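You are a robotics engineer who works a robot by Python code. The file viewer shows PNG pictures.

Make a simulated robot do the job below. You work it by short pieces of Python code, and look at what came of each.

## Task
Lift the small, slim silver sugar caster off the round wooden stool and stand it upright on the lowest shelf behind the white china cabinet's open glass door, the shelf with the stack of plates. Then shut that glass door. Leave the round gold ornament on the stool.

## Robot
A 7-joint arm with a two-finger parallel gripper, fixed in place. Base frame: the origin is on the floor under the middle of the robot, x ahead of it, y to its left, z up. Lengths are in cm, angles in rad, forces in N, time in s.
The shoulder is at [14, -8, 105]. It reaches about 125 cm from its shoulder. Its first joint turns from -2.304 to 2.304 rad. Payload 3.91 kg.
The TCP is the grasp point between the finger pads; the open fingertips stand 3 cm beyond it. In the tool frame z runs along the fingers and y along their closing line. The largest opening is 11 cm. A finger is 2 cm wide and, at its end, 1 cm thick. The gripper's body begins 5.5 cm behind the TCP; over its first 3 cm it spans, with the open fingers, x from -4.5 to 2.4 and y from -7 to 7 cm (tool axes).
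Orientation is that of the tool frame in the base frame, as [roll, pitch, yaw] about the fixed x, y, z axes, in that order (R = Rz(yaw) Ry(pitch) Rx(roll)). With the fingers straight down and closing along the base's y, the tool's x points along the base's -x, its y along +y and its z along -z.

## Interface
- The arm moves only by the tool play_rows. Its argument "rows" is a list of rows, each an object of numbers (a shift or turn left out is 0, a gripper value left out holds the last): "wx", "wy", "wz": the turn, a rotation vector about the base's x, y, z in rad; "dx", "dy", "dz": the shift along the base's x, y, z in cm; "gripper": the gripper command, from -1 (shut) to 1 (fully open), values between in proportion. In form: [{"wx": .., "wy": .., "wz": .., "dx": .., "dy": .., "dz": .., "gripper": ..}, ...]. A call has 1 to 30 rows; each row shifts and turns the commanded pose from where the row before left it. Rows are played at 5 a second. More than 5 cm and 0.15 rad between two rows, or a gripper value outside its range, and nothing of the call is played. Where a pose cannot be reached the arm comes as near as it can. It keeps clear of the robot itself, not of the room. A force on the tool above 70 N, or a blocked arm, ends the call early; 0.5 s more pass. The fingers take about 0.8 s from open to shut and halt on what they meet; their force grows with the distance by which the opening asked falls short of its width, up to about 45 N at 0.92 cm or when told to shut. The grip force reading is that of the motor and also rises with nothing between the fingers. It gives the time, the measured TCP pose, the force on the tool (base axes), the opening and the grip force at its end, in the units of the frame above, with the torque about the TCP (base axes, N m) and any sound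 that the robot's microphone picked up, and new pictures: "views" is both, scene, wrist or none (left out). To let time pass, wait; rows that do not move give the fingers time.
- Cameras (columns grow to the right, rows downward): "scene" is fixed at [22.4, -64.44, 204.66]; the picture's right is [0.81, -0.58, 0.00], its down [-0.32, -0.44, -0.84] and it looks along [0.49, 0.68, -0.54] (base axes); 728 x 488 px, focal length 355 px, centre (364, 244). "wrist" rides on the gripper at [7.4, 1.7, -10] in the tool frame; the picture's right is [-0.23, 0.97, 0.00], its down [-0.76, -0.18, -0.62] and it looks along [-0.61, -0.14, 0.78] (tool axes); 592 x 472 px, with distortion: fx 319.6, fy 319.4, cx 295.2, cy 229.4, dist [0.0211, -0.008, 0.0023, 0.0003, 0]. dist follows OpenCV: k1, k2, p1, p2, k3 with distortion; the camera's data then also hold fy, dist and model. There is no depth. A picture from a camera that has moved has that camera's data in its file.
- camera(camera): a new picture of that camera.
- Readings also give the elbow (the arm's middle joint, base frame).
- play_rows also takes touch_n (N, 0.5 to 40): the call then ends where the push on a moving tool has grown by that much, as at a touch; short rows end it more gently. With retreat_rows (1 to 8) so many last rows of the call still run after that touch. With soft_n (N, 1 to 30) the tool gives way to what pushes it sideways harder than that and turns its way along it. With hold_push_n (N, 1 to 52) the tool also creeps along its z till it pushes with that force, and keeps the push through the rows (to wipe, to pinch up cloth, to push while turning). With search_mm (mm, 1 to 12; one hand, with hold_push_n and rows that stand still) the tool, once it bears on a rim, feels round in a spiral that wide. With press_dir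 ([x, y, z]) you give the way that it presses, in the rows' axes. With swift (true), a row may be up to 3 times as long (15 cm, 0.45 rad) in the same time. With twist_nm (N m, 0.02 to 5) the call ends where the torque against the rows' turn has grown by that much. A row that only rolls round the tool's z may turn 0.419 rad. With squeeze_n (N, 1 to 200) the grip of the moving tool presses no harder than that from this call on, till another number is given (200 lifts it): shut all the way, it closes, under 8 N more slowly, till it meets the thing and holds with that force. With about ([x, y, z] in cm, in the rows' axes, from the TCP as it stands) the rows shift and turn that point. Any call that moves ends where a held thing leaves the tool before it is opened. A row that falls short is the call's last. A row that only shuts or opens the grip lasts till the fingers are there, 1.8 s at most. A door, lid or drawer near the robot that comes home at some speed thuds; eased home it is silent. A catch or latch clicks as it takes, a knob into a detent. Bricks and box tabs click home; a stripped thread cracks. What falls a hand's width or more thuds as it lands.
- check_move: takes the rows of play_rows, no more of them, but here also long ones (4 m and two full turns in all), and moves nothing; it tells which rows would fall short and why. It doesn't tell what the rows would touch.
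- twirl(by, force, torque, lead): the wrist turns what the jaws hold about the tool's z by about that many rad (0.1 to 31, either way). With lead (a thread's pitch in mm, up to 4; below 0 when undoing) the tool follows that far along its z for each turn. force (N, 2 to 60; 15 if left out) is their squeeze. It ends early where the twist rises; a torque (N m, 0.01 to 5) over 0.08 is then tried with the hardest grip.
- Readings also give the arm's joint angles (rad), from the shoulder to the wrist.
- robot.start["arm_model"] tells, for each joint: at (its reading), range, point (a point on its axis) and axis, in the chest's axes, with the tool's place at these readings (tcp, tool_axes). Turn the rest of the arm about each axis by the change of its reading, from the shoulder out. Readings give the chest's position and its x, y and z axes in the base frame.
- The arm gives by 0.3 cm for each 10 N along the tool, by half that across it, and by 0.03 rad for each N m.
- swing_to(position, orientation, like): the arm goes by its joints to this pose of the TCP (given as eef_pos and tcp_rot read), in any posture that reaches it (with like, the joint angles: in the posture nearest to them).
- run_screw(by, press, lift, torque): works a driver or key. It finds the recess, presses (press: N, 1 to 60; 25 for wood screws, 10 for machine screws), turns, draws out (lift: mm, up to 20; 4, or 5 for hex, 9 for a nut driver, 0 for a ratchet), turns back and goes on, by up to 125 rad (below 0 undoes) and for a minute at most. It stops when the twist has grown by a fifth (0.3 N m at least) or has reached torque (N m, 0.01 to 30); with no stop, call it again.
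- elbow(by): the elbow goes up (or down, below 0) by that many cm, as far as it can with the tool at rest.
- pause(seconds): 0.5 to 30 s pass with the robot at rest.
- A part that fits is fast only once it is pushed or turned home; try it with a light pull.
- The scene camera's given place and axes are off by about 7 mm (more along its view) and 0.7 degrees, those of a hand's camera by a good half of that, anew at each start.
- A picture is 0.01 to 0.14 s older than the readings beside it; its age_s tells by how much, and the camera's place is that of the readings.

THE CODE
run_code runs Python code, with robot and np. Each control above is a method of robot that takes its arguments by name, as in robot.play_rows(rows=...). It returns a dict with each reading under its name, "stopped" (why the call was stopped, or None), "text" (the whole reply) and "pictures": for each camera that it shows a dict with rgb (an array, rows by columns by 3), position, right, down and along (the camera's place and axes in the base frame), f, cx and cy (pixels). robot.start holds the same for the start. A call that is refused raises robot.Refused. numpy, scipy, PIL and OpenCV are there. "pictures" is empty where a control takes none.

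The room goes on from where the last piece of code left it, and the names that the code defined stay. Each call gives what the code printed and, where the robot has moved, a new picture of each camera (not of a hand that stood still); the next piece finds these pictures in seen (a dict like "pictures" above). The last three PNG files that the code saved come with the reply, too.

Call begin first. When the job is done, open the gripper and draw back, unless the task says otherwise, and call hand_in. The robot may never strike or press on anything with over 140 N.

Request:
begin()

```text
The code runs in /workdir/runs/start0.
time: 0.0
eef_pos: [80.88, 6.75, 136.32]
tcp_rot: [3.141, 0.0, 3.141]
contact_force: [0.0, -0.2, 0.5]
torque: [-0.04, 0.0, -0.02]
width: 10.99
gripper_force: 0.0
joint angles: [-0.271, 0.265, -0.07, 1.386, 0.019, 1.492, 0.202]
elbow: [32.05, -3.47, 155.96]
chest position: [14.0, -0.01, 105.27]
chest axes: [[1.0, 0.0, -0.0001], [0.0, 1.0, 0.0], [0.0001, 0.0, 1.0]]
at 0 s; pictures: scene, wrist
```

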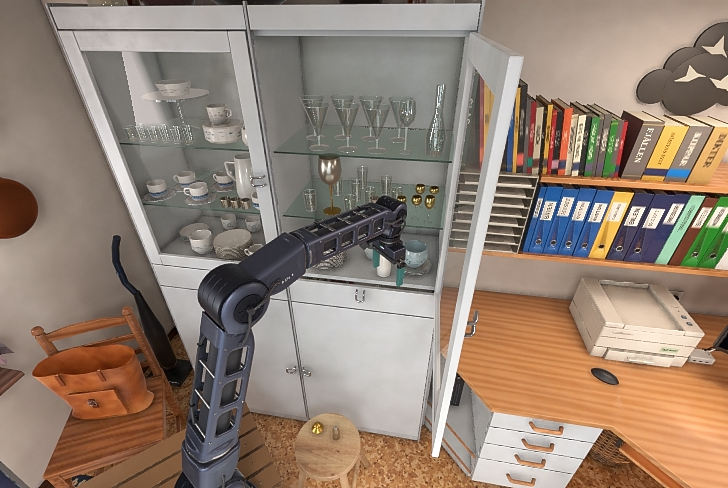

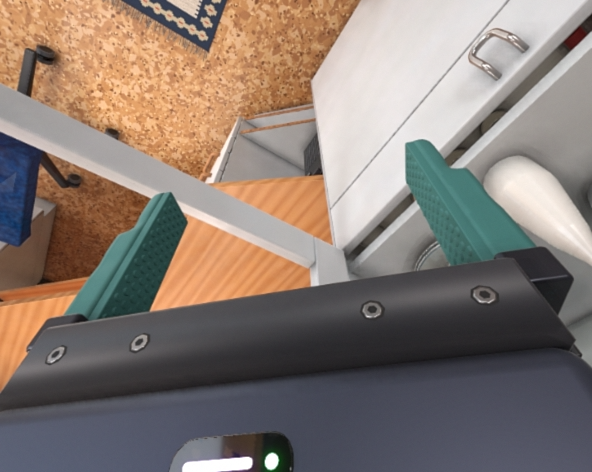

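```python
import cv2, json
from PIL import Image
print(robot.start.keys())
print(robot.start['arm_model'])
for k,v in robot.start['pictures'].items():
    print(k,{a:(b if a!='rgb' else b.shape) for a,b in v.items()})
def crop(p,box,s,name):
    im=Image.fromarray(p['rgb']).crop(box)
    im=im.resize((int(im.width*s),int(im.height*s)),Image.LANCZOS); im.save(name)
S0=robot.start['pictures']['scene']
crop(S0,(230,0,560,330),3,'a.png')
crop(S0,(270,380,400,488),7,'b.png')
crop(S0,(280,170,500,330),5,'c.png')
```

```text
dict_keys(['stopped', 'text', 'time', 'eef_pos', 'tcp_rot', 'contact_force', 'torque', 'width', 'gripper_force', 'joint angles', 'elbow', 'chest position', 'chest axes', 'pictures', 'arm_model'])
{'at': [-0.2707, 0.26564, -0.06964, 1.38527, 0.01833, 1.49138, 0.20211], 'range': [[-2.25147, 2.25147], [-1.46608, 2.05949], [-2.56563, 2.56563], [0.03491, 2.56563], [-2.86234, 2.86234], [-2.00713, 2.00713], [-3.00197, 3.00197]], 'point': [[-0.01, -8.0, -17.28], [-0.01, -8.0, -0.28], [4.1, -6.86, 15.38], [17.88, -3.35, 50.74], [33.81, -0.01, 53.91], [66.96, 6.78, 51.22], [66.96, 6.79, 44.22]], 'axis': [[0.0001, 0.0, -1.0], [-0.2674, 0.9636, 0.0], [0.2529, 0.0702, 0.965], [-0.2021, 0.9792, -0.0183], [0.9766, 0.2001, -0.0792], [-0.2007, 0.9797, 0.0], [0.0001, 0.0, -1.0]], 'slides': [False, False, False, False, False, False, False], 'tcp': [66.96, 6.79, 30.72], 'tool_axes': [[-1.0, 0.0, -0.0001], [0.0, 1.0, 0.0], [0.0001, 0.0, -1.0]]}
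scene {'position': array([ 22.4 , -64.44, 204.66]), 'right': array([ 0.8126, -0.5828,  0.    ]), 'down': array([-0.3154, -0.4397, -0.8409]), 'along': array([ 0.4901,  0.6834, -0.5411]), 'f': 355.4, 'cx': 364.0, 'cy': 244.0, 'age_s': 0.109, 'rgb': (488, 728, 3)}
wrist {'position': array([ 73.52,   8.49, 146.28]), 'right': array([ 2.269e-01,  9.740e-01, -1.000e-04]), 'down': array([ 0.7615, -0.1773,  0.6233]), 'along': array([ 0.6071, -0.1415, -0.7819]), 'f': 319.6, 'cx': 295.2, 'cy': 229.4, 'fy': 319.4, 'dist': array([ 0.0211, -0.008 ,  0.0023,  0.0003,  0.    ]), 'model': 'radial', 'age_s': 0.04, 'rgb': (472, 592, 3)}
at 0 s; pictures: a.png, b.png, c.png
```

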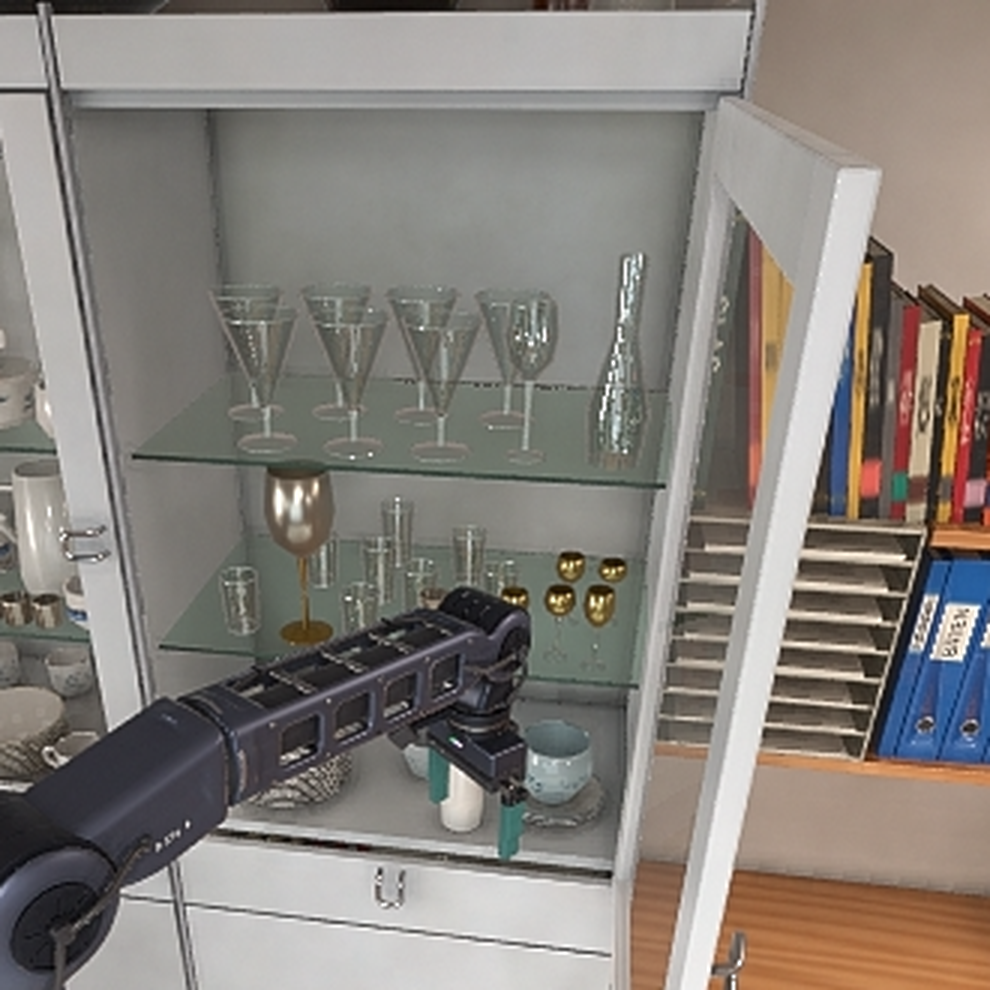

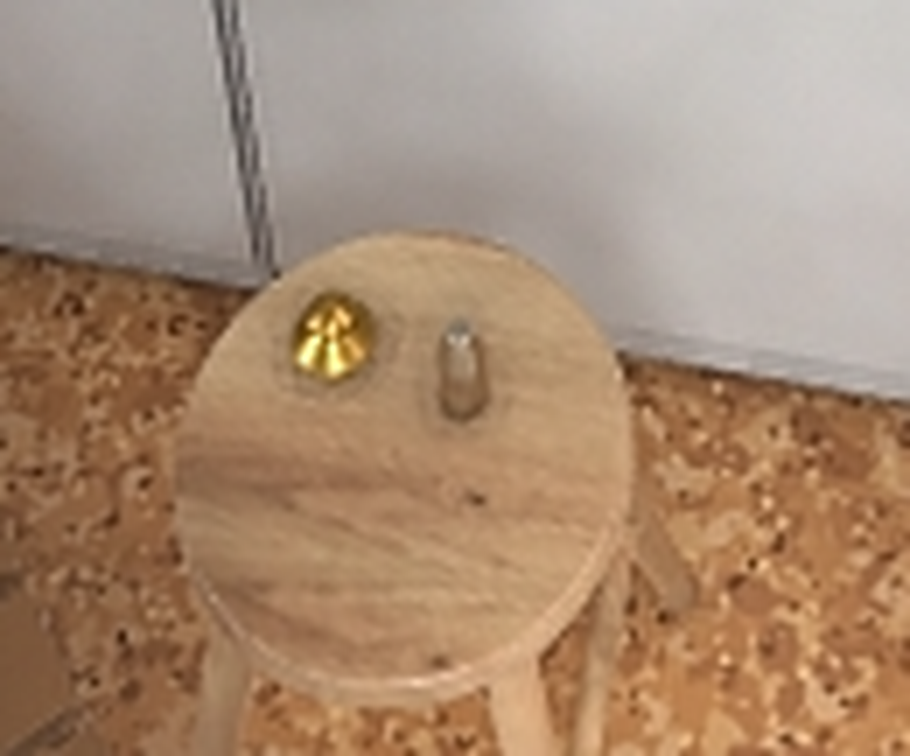

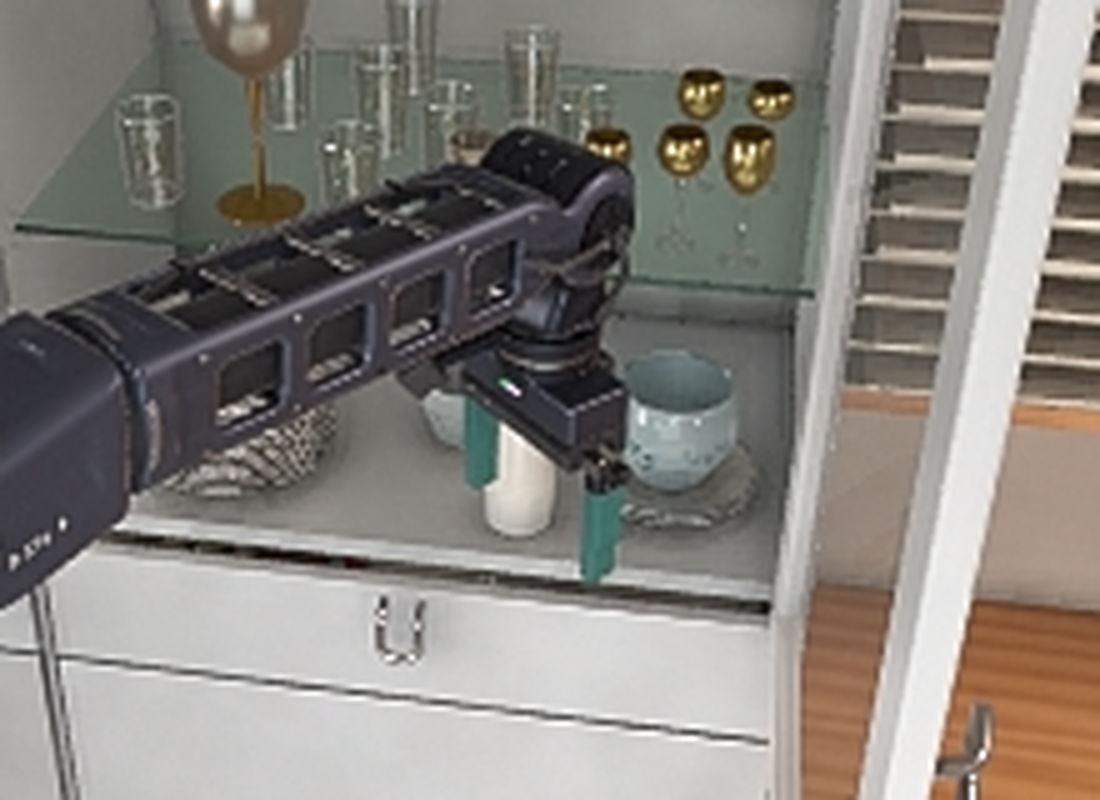

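```python
from scipy.spatial.transform import Rotation as Rot
np.set_printoptions(precision=2,suppress=True,linewidth=150)
def ray(p,u,v):
    if 'dist' in p:
        K=np.array([[p['f'],0,p['cx']],[0,p['fy'],p['cy']],[0,0,1]])
        x,y=cv2.undistortPoints(np.array([[[u,v]]],float),K,np.array(p['dist']))[0,0]
    else:
        x=(u-p['cx'])/p['f']; y=(v-p['cy'])/p['f']
    d=np.array(p['along'])+x*np.array(p['right'])+y*np.array(p['down'])
    return np.array(p['position'],float), d/np.linalg.norm(d)
def proj(p,P):
    q=np.array(P,float)-p['position']
    c=np.array([q@p['right'],q@p['down'],q@p['along']])
    if 'dist' in p:
        K=np.array([[p['f'],0,p['cx']],[0,p['fy'],p['cy']],[0,0,1]])
        return cv2.projectPoints(c[None],np.zeros(3),np.zeros(3),K,np.array(p['dist']))[0][0,0]
    return np.array([p['cx']+p['f']*c[0]/c[2],p['cy']+p['f']*c[1]/c[2]])
def atz(p,u,v,z):
    o,d=ray(p,u,v); return o+d*(z-o[2])/d[2]
def atplane(p,u,v,P0,n):
    o,d=ray(p,u,v); n=np.array(n,float); return o+d*((np.array(P0)-o)@n)/(d@n)
def tri(*obs):
    A=np.zeros((3,3));b=np.zeros(3);rs=[]
    for p,u,v in obs:
        o,d=ray(p,u,v);M=np.eye(3)-np.outer(d,d);A+=M;b+=M@o;rs.append((o,M))
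    X=np.linalg.solve(A,b)
    return X,[round(float(np.linalg.norm(M@(X-o))),2) for o,M in rs]
W0=robot.start['pictures']['wrist']
print('cab floor R',atz(S0,418,439,0),atz(S0,307,420,0),atz(S0,250,411,0))
print('handle',tri((S0,360,301),(W0,474,50)))
print('drawer bottom right corner',tri((S0,434,318),(W0,331,208)))
print('drawer top right corner',tri((S0,434,294),(W0,336,246)))
print('cab corner floor',tri((S0,418,439),(W0,312,82)))
for z in (40,45,50,60): print(z,atz(S0,336,438,z),atz(S0,317.5,430,z),atz(S0,328,446,z))
crop(W0,(0,0,592,472),2,'a.png')
crop(S0,(400,250,520,488),4,'b.png')
```

```text
cab floor R [112.33   7.75   0.  ] [65.91 55.07 -0.  ] [40.16 80.65  0.  ]
handle (array([ 84.65,  25.81, 106.44]), [0.37, 0.37])
drawer bottom right corner (array([109.34,   7.15,  96.89]), [0.79, 0.79])
drawer top right corner (array([107.14,   7.19, 110.7 ]), [1.16, 1.16])
cab corner floor (array([110.14,   6.94,   3.16]), [0.83, 0.83])
40 [64.2  16.12 40.  ] [59.1  24.42 40.  ] [59.33 15.14 40.  ]
45 [62.94 13.67 45.  ] [57.99 21.73 45.  ] [58.2  12.73 45.  ]
50 [61.67 11.23 50.  ] [56.87 19.03 50.  ] [57.08 10.31 50.  ]
60 [59.13  6.33 60.  ] [54.65 13.63 60.  ] [54.84  5.48 60.  ]
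at 0 s; pictures: a.png, b.png
```

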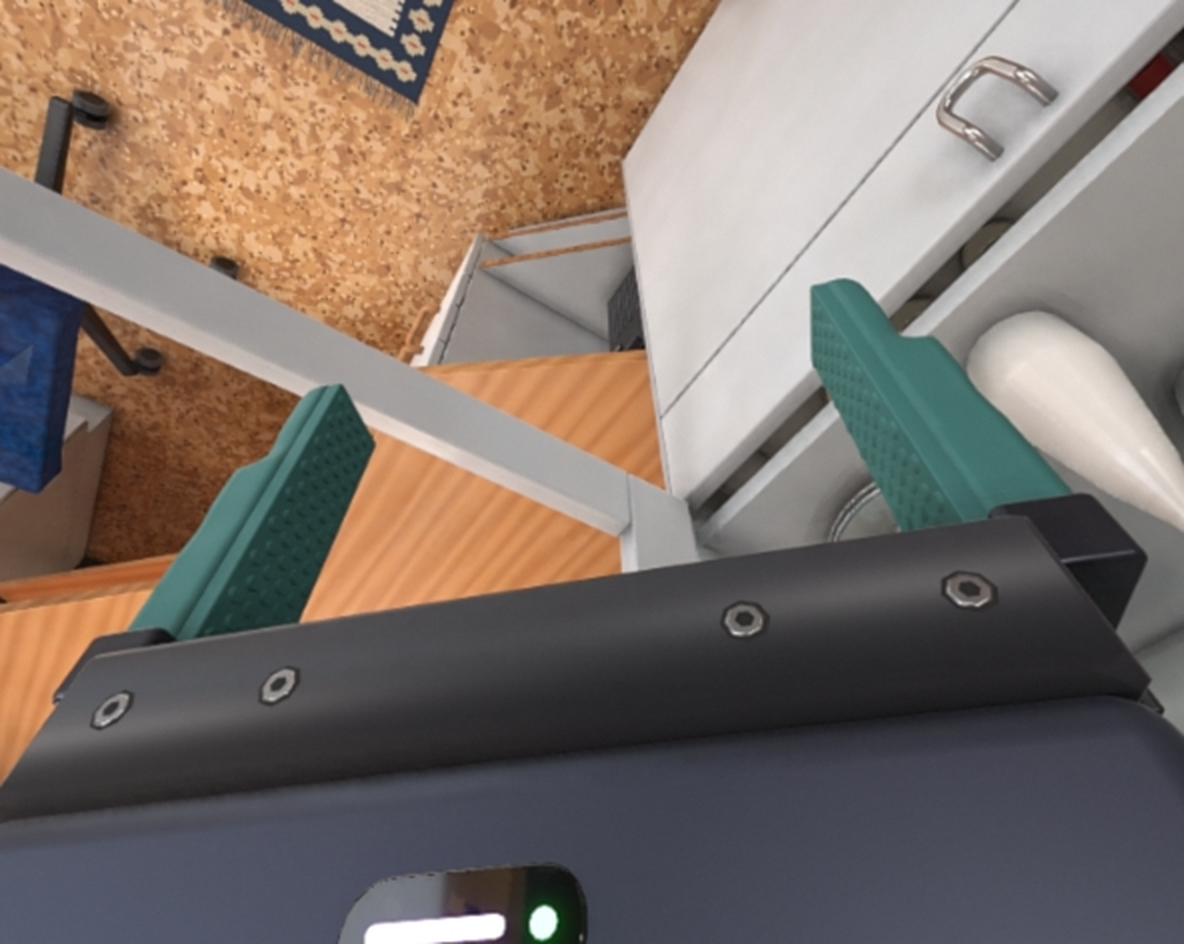

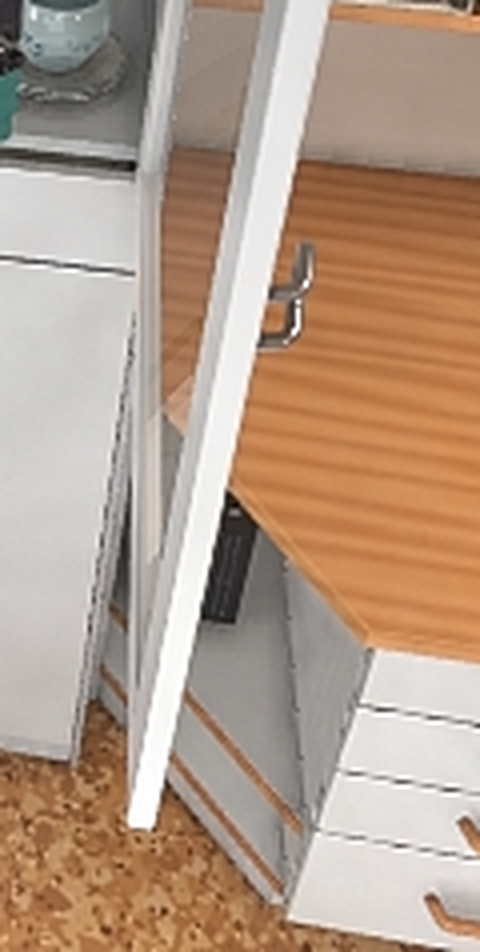

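```python
from scipy.optimize import least_squares
AM=robot.start['arm_model']; CH=np.array(robot.start['chest position'])
q0=np.array(AM['at']); PT=np.array(AM['point'])+CH; AX=np.array(AM['axis']); AX/=np.linalg.norm(AX,axis=1)[:,None]
RNG=np.array(AM['range']); TCP0=np.array(AM['tcp'])+CH; R0=np.array(AM['tool_axes']).T
def fk(q):
    R=np.eye(3);t=np.zeros(3);pts=[]
    for i in range(7):
        pts.append(R@PT[i]+t)
        Ri=Rot.from_rotvec(AX[i]*(q[i]-q0[i])).as_matrix()
        t=t+R@(PT[i]-Ri@PT[i]); R=R@Ri
    return R@TCP0+t,R@R0,np.array(pts)
def ik(P,R,qi,w=0.3):
    def f(q):
        p,r,_=fk(q)
        return np.r_[p-P,50*Rot.from_matrix(r@R.T).as_rotvec(),w*(q-qi)]
    s=least_squares(f,np.clip(qi,RNG[:,0]+1e-3,RNG[:,1]-1e-3),bounds=(RNG[:,0],RNG[:,1]))
    return s.x,np.linalg.norm(f(s.x)[:6])
def Rtool(yaw,down,roll=0):
    # camera on top; z heads to yaw (deg), tilted down by 'down' deg
    a,b=np.radians([yaw,down])
    z=np.array([np.cos(a)*np.cos(b),np.sin(a)*np.cos(b),-np.sin(b)])
    x=np.array([np.cos(a)*np.sin(b),np.sin(a)*np.sin(b),np.cos(b)])
    R=np.c_[x,np.cross(z,x),z]
    return R@Rot.from_rotvec([0,0,np.radians(roll)]).as_matrix()
print('door tip',[atz(S0,435,456,z) for z in (108,110,112)])
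for name,P,R in [('look',(62,10,135),Rtool(45,10)),('stool30',(62,13,50),Rtool(20,30)),('stool40',(62,13,50),Rtool(20,40)),('stool30b',(62,13,50),Rtool(45,30)),('shelf',(85,42,117),Rtool(45,30)),('pre',(62,13,125),Rtool(45,30))]:
    for s in (-1,1):
        qi=q0.copy(); qi[6]=s*2.8; qi[5]=0.3 if 'stool' not in name else -1.2
        q,e=ik(np.array(P,float),R,qi); print(name,s,q,round(e,2),'elbow',fk(q)[2][3],'wrist',fk(q)[2][5])
```

```text
door tip [array([ 65.44, -36.2 , 108.  ]), array([ 64.55, -36.78, 110.  ]), array([ 63.66, -37.36, 112.  ])]
look -1 [-1.36 -0.6  -0.86  2.37 -0.61 -0.16 -3.  ] 0.01 elbow [ 11.27 -36.24 151.25] wrist [ 47.73  -4.28 138.56]
look 1 [-1.43 -0.65 -0.88  2.37 -0.21 -0.13  2.85] 0.01 elbow [ 13.02 -38.66 149.76] wrist [ 47.73  -4.28 138.56]
stool30 -1 [-0.53  1.47 -0.06  2.17  0.12 -1.53 -3.  ] 0.0 elbow [ 60.83  19.36 106.26] wrist [45.32  6.92 60.25]
stool30 1 [-0.27  1.47  0.12  2.17  0.01 -1.54  3.  ] 0.0 elbow [ 66.1    7.09 105.85] wrist [45.32  6.92 60.25]
stool40 -1 [-0.53  1.4  -0.07  2.19  0.09 -1.3  -3.  ] 0.0 elbow [ 60.73  19.08 110.06] wrist [47.25  7.62 63.18]
stool40 1 [-0.27  1.4   0.13  2.19  0.04 -1.32  3.  ] 0.0 elbow [ 65.86   7.21 109.7 ] wrist [47.25  7.62 63.18]
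stool30b -1 [-0.61  1.5  -0.28  2.14 -0.3  -1.6  -3.  ] 0.0 elbow [ 59.24  21.94 104.45] wrist [49.46  0.44 60.25]
stool30b 1 [-0.25  1.45 -0.01  2.14 -0.47 -1.45  2.92] 0.0 elbow [ 66.55   5.3  107.1 ] wrist [49.45  0.44 60.25]
shelf -1 [-0.21  0.46  0.47  1.77 -0.39 -0.07 -3.  ] 0.01 elbow [ 40.41  -0.3  151.76] wrist [ 72.45  29.44 127.25]
shelf 1 [-0.16  0.47  0.54  1.77 -0.02 -0.07  2.89] 0.0 elbow [ 41.19  -1.34 151.47] wrist [ 72.45  29.44 127.25]
pre -1 [-1.48 -0.49 -0.96  2.37 -0.58  0.06 -3.  ] 0.01 elbow [ 15.53 -31.38 153.94] wrist [ 49.44   0.44 135.25]
pre 1 [-0.42 -0.23 -0.16  2.37  1.51  0.43  1.32] 0.02 elbow [  6.89 -11.97 158.64] wrist [ 49.44   0.44 135.26]
at 0 s; pictures: none, as the robot has not moved
```

```python
ST={'r':robot.start}
def pose(r=None):
    r=r or ST['r']; return np.array(r['eef_pos'],float),Rot.from_euler('xyz',r['tcp_rot']).as_matrix()
def RU(yaw,down): return Rtool(yaw,down,180)   # camera underneath
def mkrows(P,R,step=3.0,rstep=0.1,start=None):
    p,r=start or pose()
    d=np.array(P,float)-p; w=Rot.from_matrix((r if R is None else R)@r.T).as_rotvec()
    n=max(1,int(np.ceil(max(np.linalg.norm(d)/step,np.linalg.norm(w)/rstep))))
    return [dict(dx=d[0]/n,dy=d[1]/n,dz=d[2]/n,wx=w[0]/n,wy=w[1]/n,wz=w[2]/n) for _ in range(n)]
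def show(r):
    print('t',r['time'],'pos',r['eef_pos'],'rot',r['tcp_rot'],'F',r['contact_force'],'T',r['torque'],'w',r['width'],'gf',r['gripper_force'],'\n  q',r['joint angles'],'elbow',r['elbow'],'stopped',r['stopped'])
    for l in r['text'].split('\n'):
        if l.split(':')[0] not in ('time','eef_pos','tcp_rot','contact_force','torque','width','gripper_force','joint angles','elbow','chest position','chest axes'): print('  >',l)
def play(rows,**k):
    rows=[{a:float(b) for a,b in x.items()} for x in rows]
    for i in range(0,len(rows),30):
        r=robot.play_rows(rows=rows[i:i+30],**k); ST['r']=r
        if r['stopped']: break
    show(r); return r
def goto(P,R=None,step=3.0,rstep=0.1,**k): return play(mkrows(P,R,step,rstep),**k)
def check(P,R=None):
    rows=[{a:float(b) for a,b in x.items()} for x in mkrows(P,R,5,0.15)]
    print(robot.check_move(rows=rows[:30])['text'])
print(RU(0,90))
check((64,18,130),RU(45,55))
r=goto((64,18,130),RU(45,55))
```

```text
[[-1. -0.  0.]
 [-0.  1.  0.]
 [-0. -0. -1.]]
every row is in reach
t 3.5 pos [63.78, 18.22, 129.87] rot [-3.142, 0.61, -2.356] F [0.2, 0.4, 0.5] T [-0.01, 0.01, 0.0] w 10.99 gf 0.0 
  q [-0.377, -0.141, 0.026, 2.061, 0.354, 0.675, -0.597] elbow [10.98, -8.92, 159.19] stopped None
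  > joints allow a turn about the tool's z of: [3.665, -2.443]
at 3 s; pictures: scene, wrist
```

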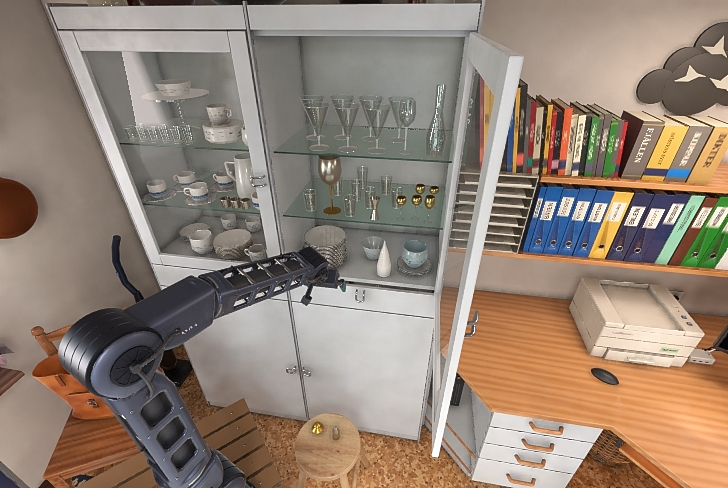

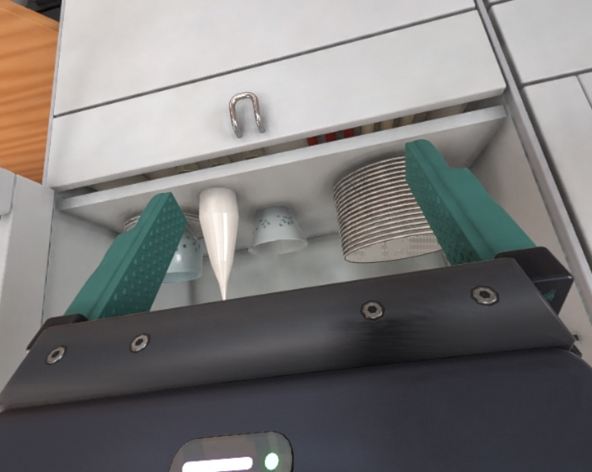

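```python
S1=seen['scene'];W1=seen['wrist']
print({a:b for a,b in W1.items() if a!='rgb'})
crop(S1,(270,190,450,320),6,'a.png')
crop(W1,(0,0,592,330),2,'b.png')
crop(S1,(100,360,400,488),4,'c.png')
```

```text
{'position': array([ 54.33,  11.1 , 133.73]), 'right': array([-0.56,  0.82,  0.13]), 'down': array([0.31, 0.06, 0.95]), 'along': array([ 0.77,  0.57, -0.29]), 'f': 319.6, 'cx': 295.2, 'cy': 229.4, 'fy': 319.4, 'dist': array([ 0.02, -0.01,  0.  ,  0.  ,  0.  ]), 'model': 'radial', 'age_s': 0.032}
at 3 s; pictures: a.png, b.png, c.png
```

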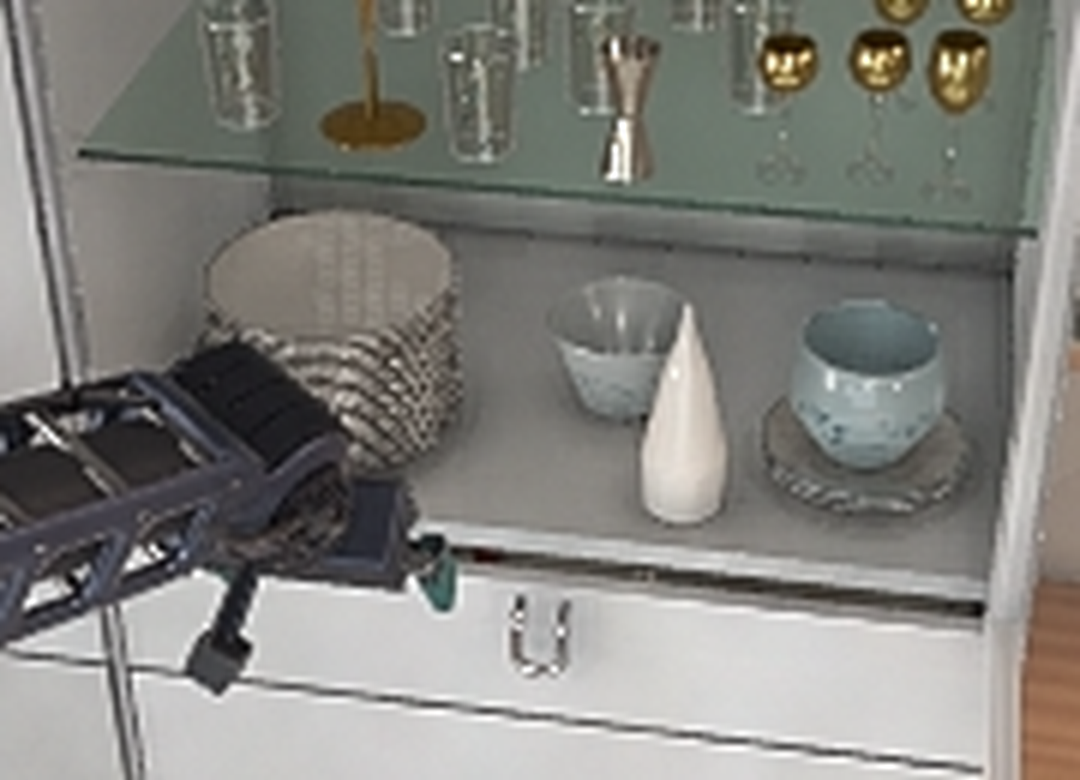

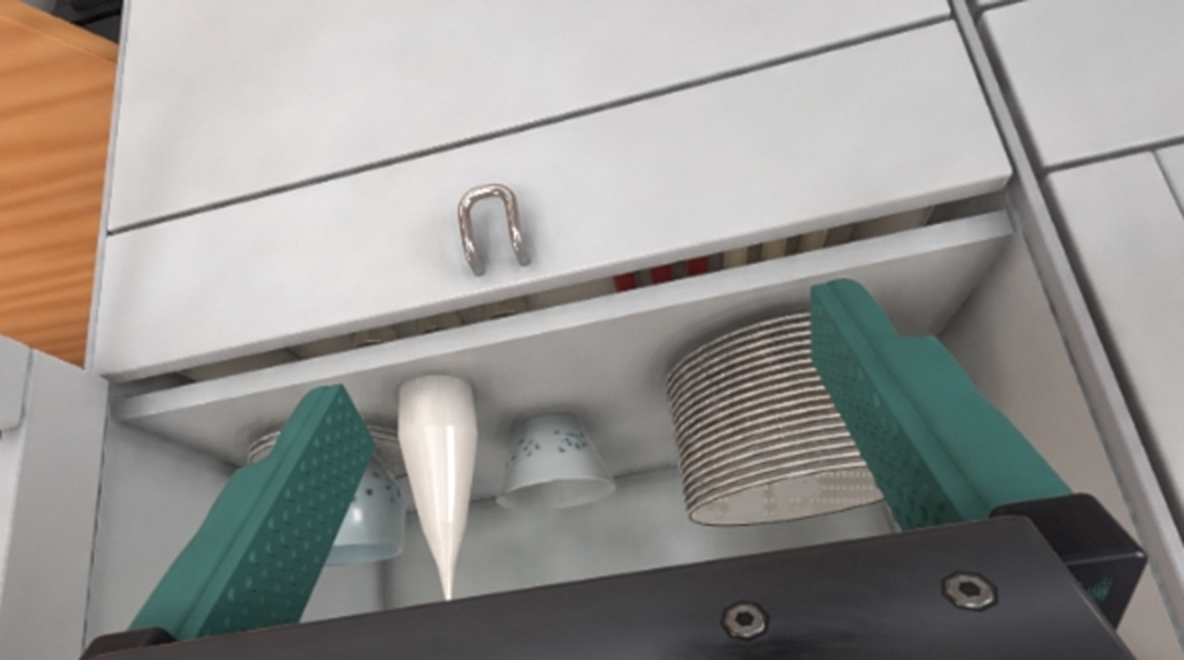

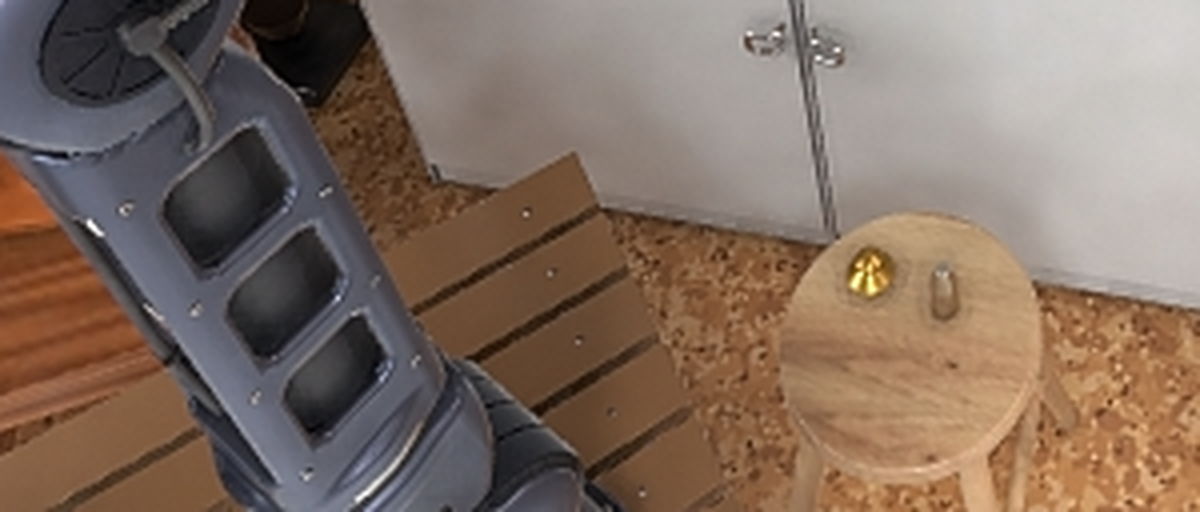

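```python
sc=lambda x,y:(270+x/6-0.5,190+y/6-0.5)
wc=lambda x,y:(x/2-0.25,y/2-0.25)
print('vase tip',tri((S1,*sc(687,303)),(W1,*wc(449,603))))
print('handle bottom',tri((S1,*sc(540,672)),(W1,*wc(487,190))),tri((W0,*wc(952,88)),(W1,*wc(487,190))))
print('drawer BR',tri((W0,*wc(662,416)),(W1,*wc(108,234))))
print('shelf TR',tri((S1,*sc(985,583)),(W1,*wc(120,420))))
print('plates top centre',tri((S1,*sc(332,275)),(W1,*wc(797,497))))
print('bowl top centre',tri((S1,*sc(622,320)),(W1,*wc(556,492))))
r=goto((71,22,140),RU(45,65))
W2=robot.camera(camera='wrist')['pictures']['wrist']
crop(W2,(0,0,592,330),2,'b.png')
```

```text
vase tip (array([ 99.79,  29.83, 128.48]), [0.22, 0.22])
handle bottom (array([ 87.57,  29.77, 101.45]), [0.2, 0.2]) (array([ 84.29,  27.5 , 104.34]), [0.38, 0.38])
drawer BR (array([107.49,   7.46,  98.1 ]), [0.21, 0.21])
shelf TR (array([110.01,   9.48, 112.47]), [0.18, 0.18])
plates top centre (array([ 85.84,  53.92, 123.6 ]), [0.26, 0.26])
bowl top centre (array([104.77,  43.48, 118.13]), [0.17, 0.17])
t 5.1 pos [71.18, 21.82, 140.0] rot [3.139, 0.437, -2.359] F [0.1, -0.7, 0.3] T [0.02, -0.01, -0.02] w 10.99 gf 0.1 
  q [-0.367, 0.03, 0.068, 1.642, 0.168, 1.061, -0.403] elbow [19.52, -5.41, 159.13] stopped None
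  > joints allow a turn about the tool's z of: [3.316, -2.618]
at 5 s; pictures: scene, wrist, b.png
```

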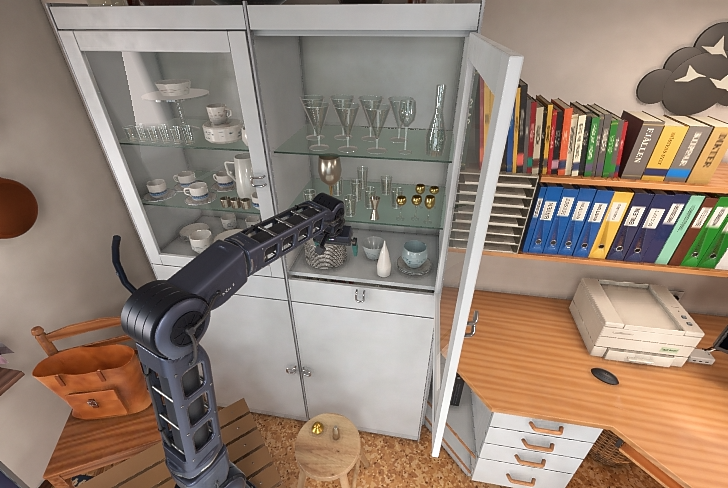

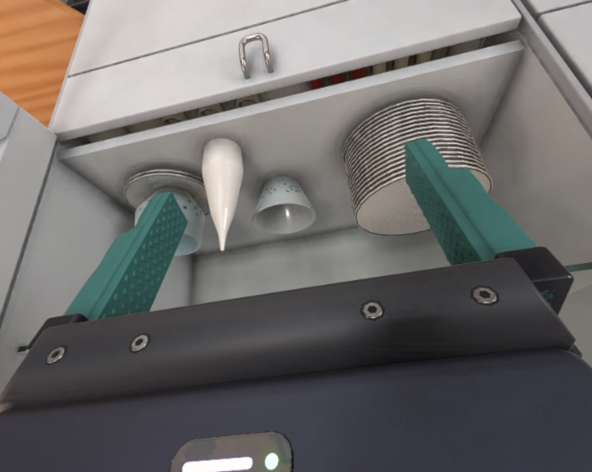

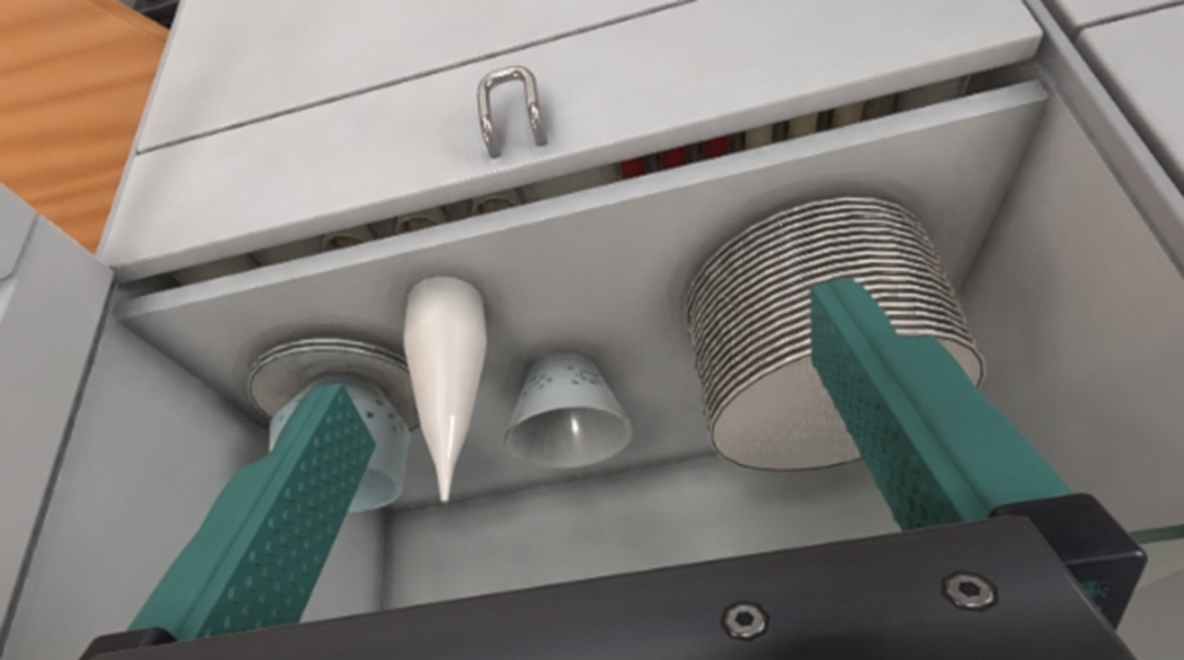

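```python
S2=seen['scene']
TR=tri((W1,*wc(120,420)),(W2,*wc(121,321)));TL=tri((W1,*wc(1012,233)),(W2,*wc(1046,98)))
print('shelf TR',TR,'TL',TL)
print('vase tip',tri((W1,*wc(449,603)),(W2,*wc(445,502))),tri((S1,*sc(687,303)),(W2,*wc(445,502))))
print('drawer top L',tri((W1,*wc(1010,175)),(W2,*wc(1041,36))))
print('drawer BR',tri((W2,*wc(137,154)),(W1,*wc(108,234)),(W0,*wc(662,416))))
print('handle feet',tri((W1,*wc(479,271)),(W2,*wc(495,152)),(W0,*wc(995,152))),tri((W1,*wc(524,261)),(W2,*wc(541,141)),(W0,*wc(1049,97))))
print('back R corner',tri((W2,*wc(386,512)),(S1,*sc(1012,272))))
for z in (111,112.5):
  print(z,'edge',atz(W2,*wc(121,321),z),atz(W2,*wc(1046,98),z),'vase front',atz(W2,*wc(445,277),z),'bowl front',atz(W2,*wc(565,350),z),'plates side',atz(W2,*wc(688,290),z+1),'plates front',atz(W2,*wc(830,197),z+1))
crop(S2,(270,190,450,320),6,'a.png')
```

```text
shelf TR (array([110.65,   9.34, 112.07]), [0.02, 0.02]) TL (array([ 66.03,  53.78, 112.29]), [0.05, 0.05])
vase tip (array([ 98.11,  29.28, 128.81]), [0.03, 0.03]) (array([100.21,  30.11, 127.89]), [0.08, 0.08])
drawer top L (array([ 64.62,  52.15, 109.7 ]), [0.0, 0.0])
drawer BR (array([107.72,   7.52,  97.99]), [0.22, 0.14, 0.31])
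handle feet (array([ 87.04,  28.09, 108.63]), [0.12, 0.17, 0.27]) (array([ 84.88,  30.32, 108.65]), [0.09, 0.18, 0.24])
back R corner (array([142.66,  38.64, 110.71]), [0.41, 0.41])
111 edge [112.19   9.14 111.  ] [ 66.21  55.22 111.  ] vase front [ 96.93  28.69 111.  ] bowl front [100.72  41.45 111.  ] plates side [ 88.79  45.51 112.  ] plates front [ 77.27  48.28 112.  ]
112.5 edge [110.05   9.4  112.5 ] [ 66.05  53.5  112.5 ] vase front [ 95.44  28.11 112.5 ] bowl front [ 99.07  40.32 112.5 ] plates side [ 87.61  44.17 113.5 ] plates front [ 76.61  46.81 113.5 ]
at 5 s; pictures: a.png
```

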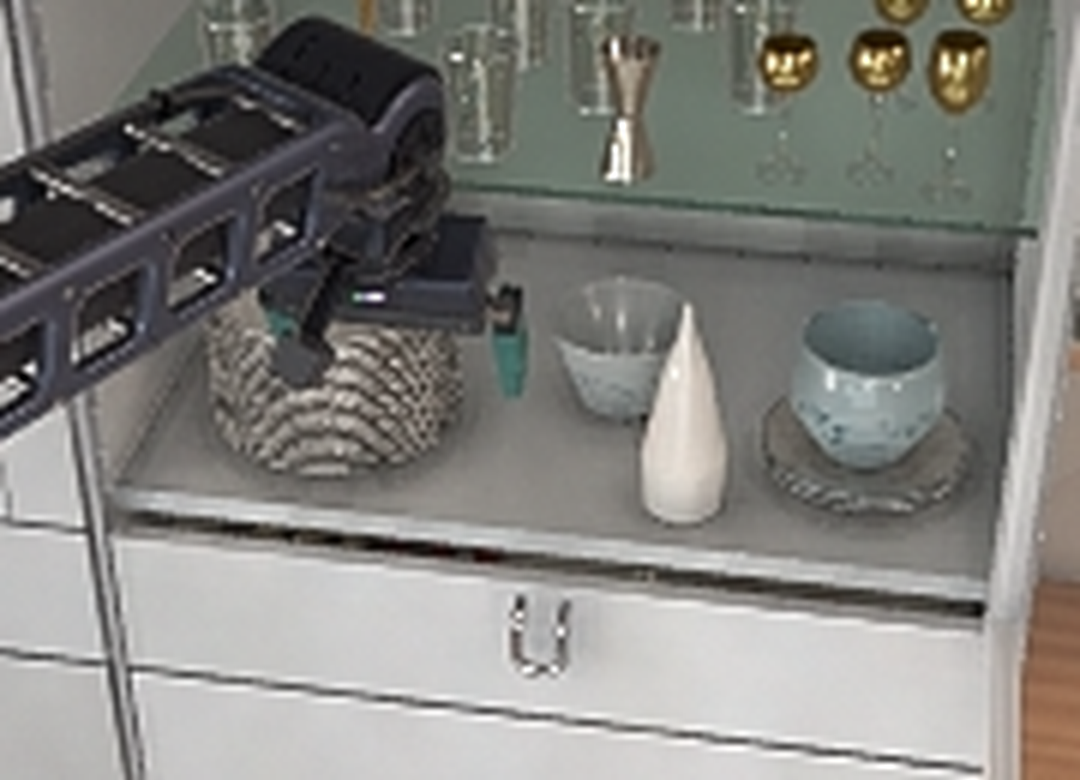

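```python
U=np.array([-1,1,0])/2**.5; N=np.array([1,1,0])/2**.5; Z=np.array([0,0,1.]); C0=np.array([110.5,9.3,0])
def cab(u,n,z): return C0+u*U+n*N+z*Z
def uc(P): P=np.array(P)-C0; return np.array([P@U,P@N,P[2]])
for n in (0,2,4): print('glass',n,uc(atplane(S2,*sc(80,153),cab(0,n,0),N)),uc(atplane(S2,*sc(1035,233),cab(0,n,0),N)))
for z in (60,70,80): print('platform',atz(S1,244,398,z),atz(S1,282,486,z))
check((60,11,110),RU(35,90))
r=goto((60,11,110),RU(35,90))
check((58,10,76),RU(35,90))
r=goto((58,10,76),RU(35,90))
```

```text
glass 0 [ 60.68  -0.   140.  ] [  0.37  -0.   139.78]
glass 2 [ 61.56   2.   138.87] [  0.2    2.   138.64]
glass 4 [ 62.44   4.   137.74] [  0.03   4.   137.51]
platform [35.03 45.74 60.  ] [33.81  2.9  60.  ]
platform [34.16 38.12 70.  ] [33.02 -1.75 70.  ]
platform [33.28 30.51 80.  ] [32.23 -6.41 80.  ]
every row is in reach
t 7.9 pos [60.12, 11.09, 109.88] rot [-3.14, 0.005, -2.524] F [-0.4, 0.1, -0.3] T [-0.01, -0.01, 0.0] w 10.99 gf 0.1 
  q [-0.337, 0.075, 0.054, 2.189, -0.007, 0.869, -0.222] elbow [22.1, -4.55, 158.63] stopped None
  > joints allow a turn about the tool's z of: [3.142, -2.793]
every row is in reach
t 10.8 pos [57.96, 10.01, 76.26] rot [-3.136, -0.007, -2.533] F [0.2, 0.6, -0.4] T [0.03, -0.02, -0.04] w 10.99 gf 0.0 
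  q [-0.391, 0.651, 0.0, 2.353, -0.042, 0.143, -0.176] elbow [47.53, 5.96, 145.35] stopped None
  > joints allow a turn about the tool's z of: [4.363, -4.014]
at 11 s; pictures: scene, wrist
```

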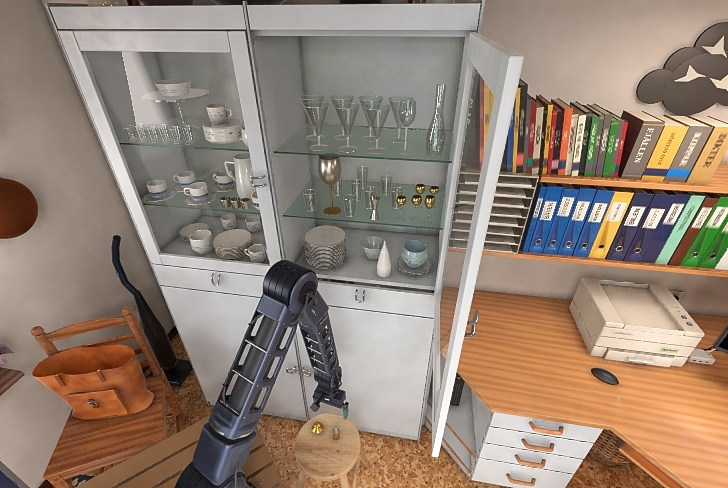

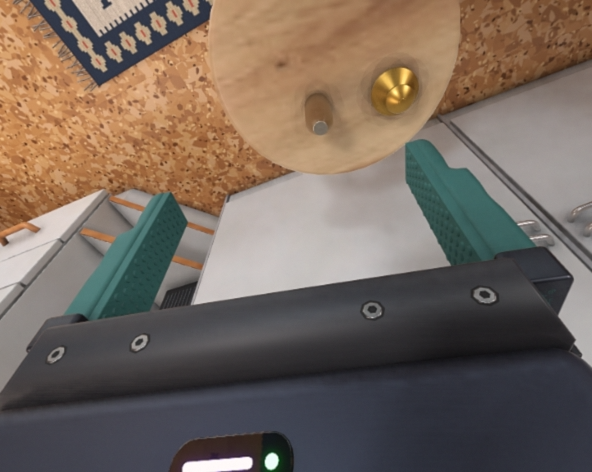

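```python
W3=seen['wrist'];S3=seen['scene']
crop(W3,(270,40,450,170),6,'a.png')
print('top',tri((W3,320,127.5),(S3,335.6,426.5)))
print('gold',tri((W3,399,95),(S3,317,425)))
check((56,9,64),RU(30,55))
```

```text
top (array([63.  , 14.66, 51.52]), [0.81, 0.81])
gold (array([56.34, 19.47, 53.67]), [0.72, 0.72])
every row is in reach
at 11 s; pictures: scene, wrist, a.png
```

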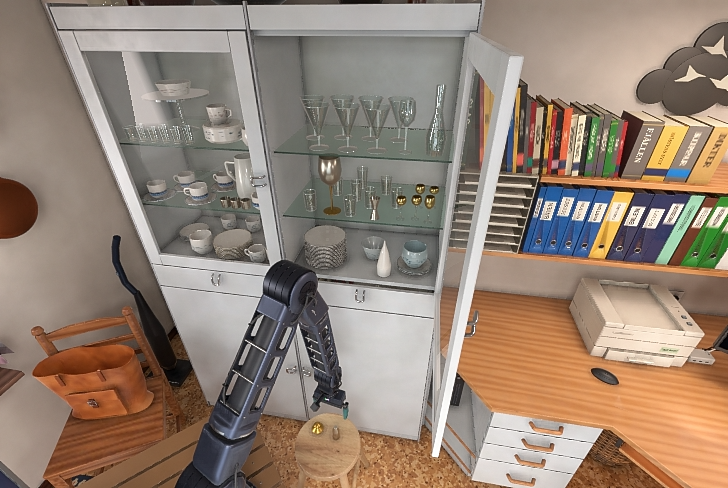

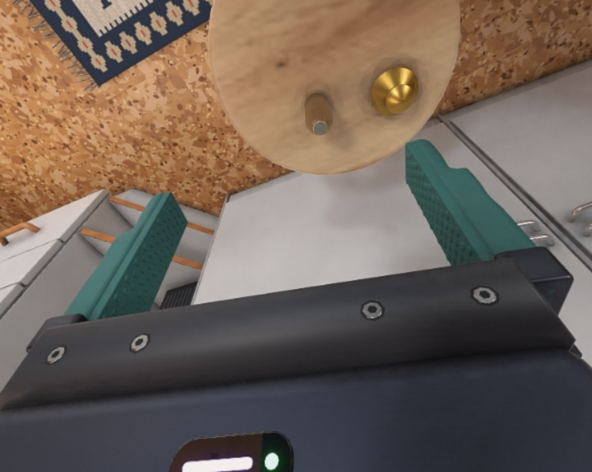

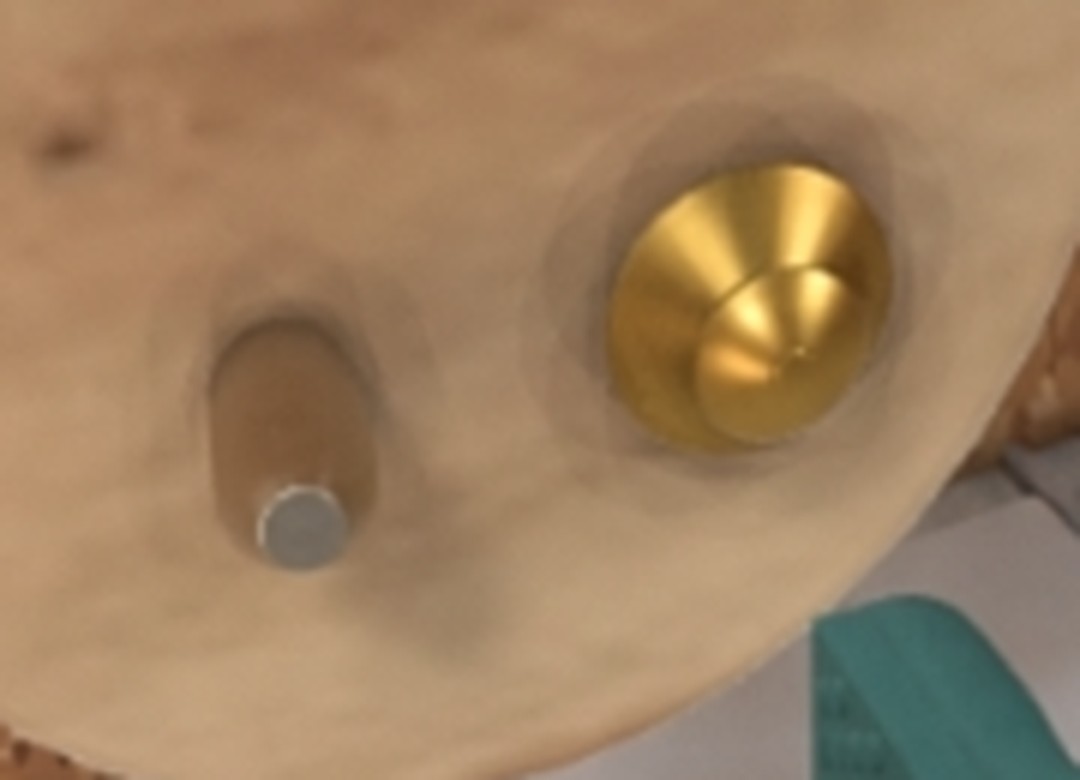

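```python
r=goto((60,12.5,61),RU(35,65),step=2)
W4=robot.camera(camera='wrist')['pictures']['wrist']
crop(W4,(220,0,520,200),4,'a.png')
```

```text
t 12.8 pos [59.98, 12.51, 60.76] rot [3.137, 0.435, -2.535] F [0.0, -0.3, -0.2] T [-0.01, -0.02, 0.03] w 10.99 gf 0.0 
  q [-0.302, 1.037, 0.073, 2.335, -0.096, -0.651, -0.192] elbow [60.6, 6.72, 128.85] stopped None
  > joints allow a turn about the tool's z of: [4.712, -4.538]
at 13 s; pictures: scene, wrist, a.png
```

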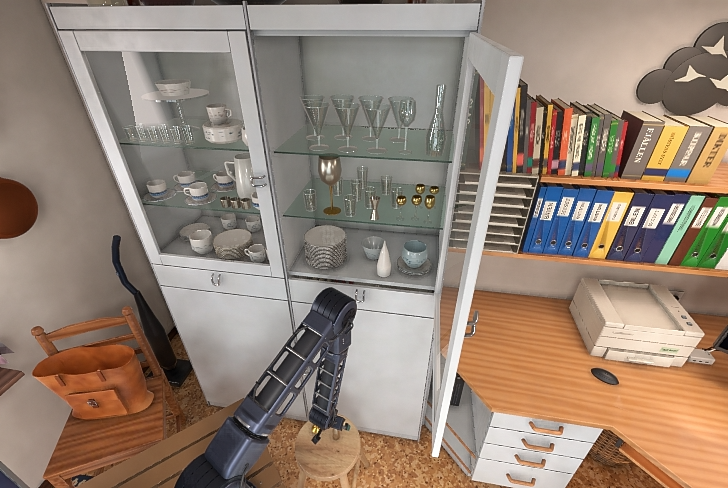

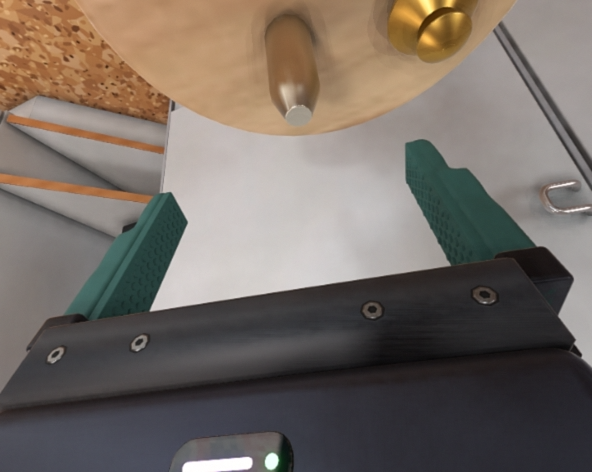

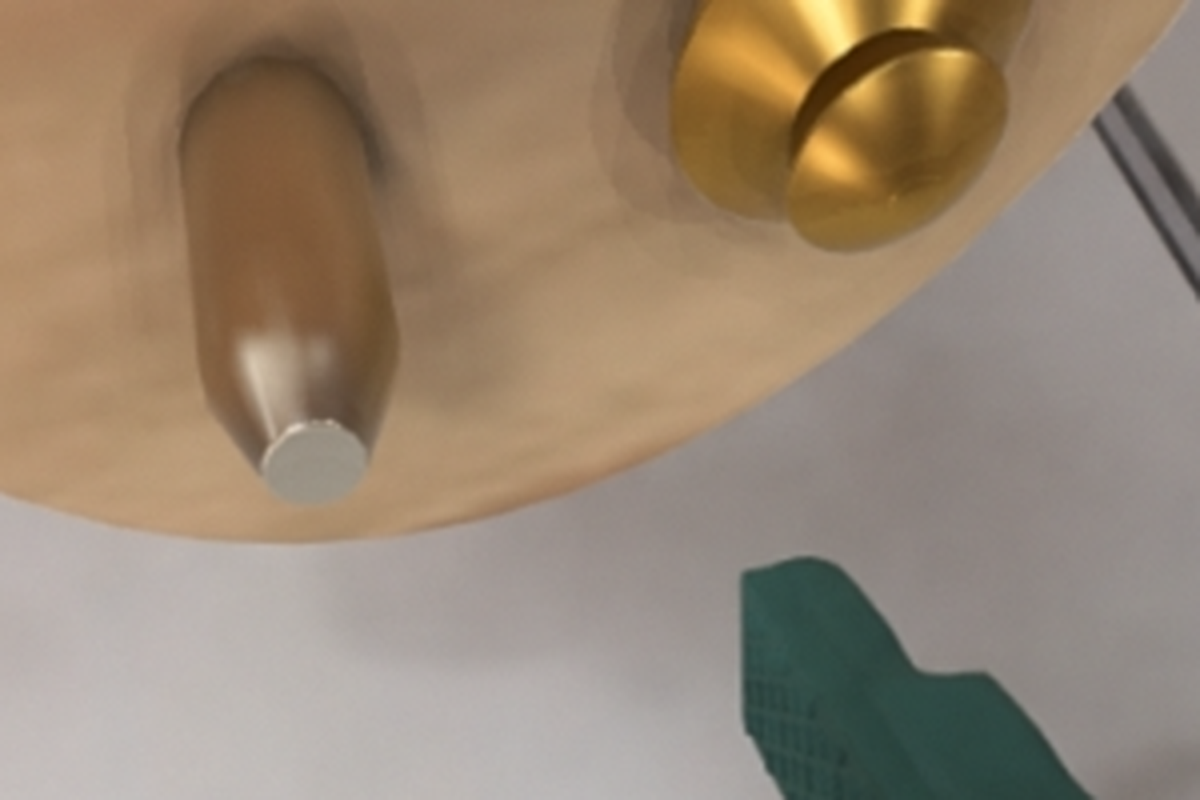

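```python
c3=lambda x,y:(270+(x+.5)/6-.5,40+(y+.5)/6-.5)
c4=lambda x,y:(220+(x+.5)/4-.5,(y+.5)/4-.5)
top,e=tri((W3,*c3(302,527)),(W4,*c4(315,463)));print('top',top,e)
g,e=tri((W3,*c3(800,352)),(W4,*c4(893,198)));print('gold',g,e)
print('base front',tri((W3,*c3(288,317)),(W4,*c4(268,57))))
def circ(p,c,r,z,n=40): return np.array([proj(p,(c[0]+r*np.cos(a),c[1]+r*np.sin(a),z)) for a in np.linspace(0,2*np.pi,n)])
# stool rim fit
rim3=[(210,40),(215,80),(235,125),(270,160),(320,174),(370,160),(420,127),(450,80),(460,30)]
rim4=[(80,0),(120,57),(170,97),(220,123),(290,136),(360,125),(420,100),(470,60),(515,3)]
def f(x): return [np.linalg.norm(atz(p,u,v,x[2])[:2]-x[:2])-x[3] for p,L in ((W3,rim3),(W4,rim4)) for u,v in L]
s=least_squares(f,[58,12,45,15]);print('stool',s.x,s.fun)
def over(p,box,s,curves,name):
    im=np.array(Image.fromarray(p['rgb']).crop(box).resize(((box[2]-box[0])*s,(box[3]-box[1])*s),Image.LANCZOS))
    for c in curves: cv2.polylines(im,[np.int32((np.array(c)+.5-box[:2])*s)],False,(0,255,0),1,cv2.LINE_AA)
    Image.fromarray(im).save(name)
for p,box,n in ((W3,(270,40,450,170),'a.png'),(W4,(220,0,400,160),'b.png')):
    over(p,box,5,[circ(p,top,0.8,top[2]),circ(p,top,1.6,top[2]-2.3),circ(p,top,1.6,top[2]-8)],n)
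```

```text
top [61.78 14.21 52.72] [0.01, 0.01]
gold [56.58 21.52 50.27] [0.31, 0.31]
base front (array([60.24, 13.56, 45.76]), [0.06, 0.06])
stool [56.91 13.95 45.74 13.81] [ 0.03 -0.01  0.04  0.31  0.18 -0.56 -0.03  0.17  0.06 -0.23  0.09 -0.04 -0.05 -0.09 -0.07  0.35  0.19 -0.32]
at 13 s; pictures: a.png, b.png
```

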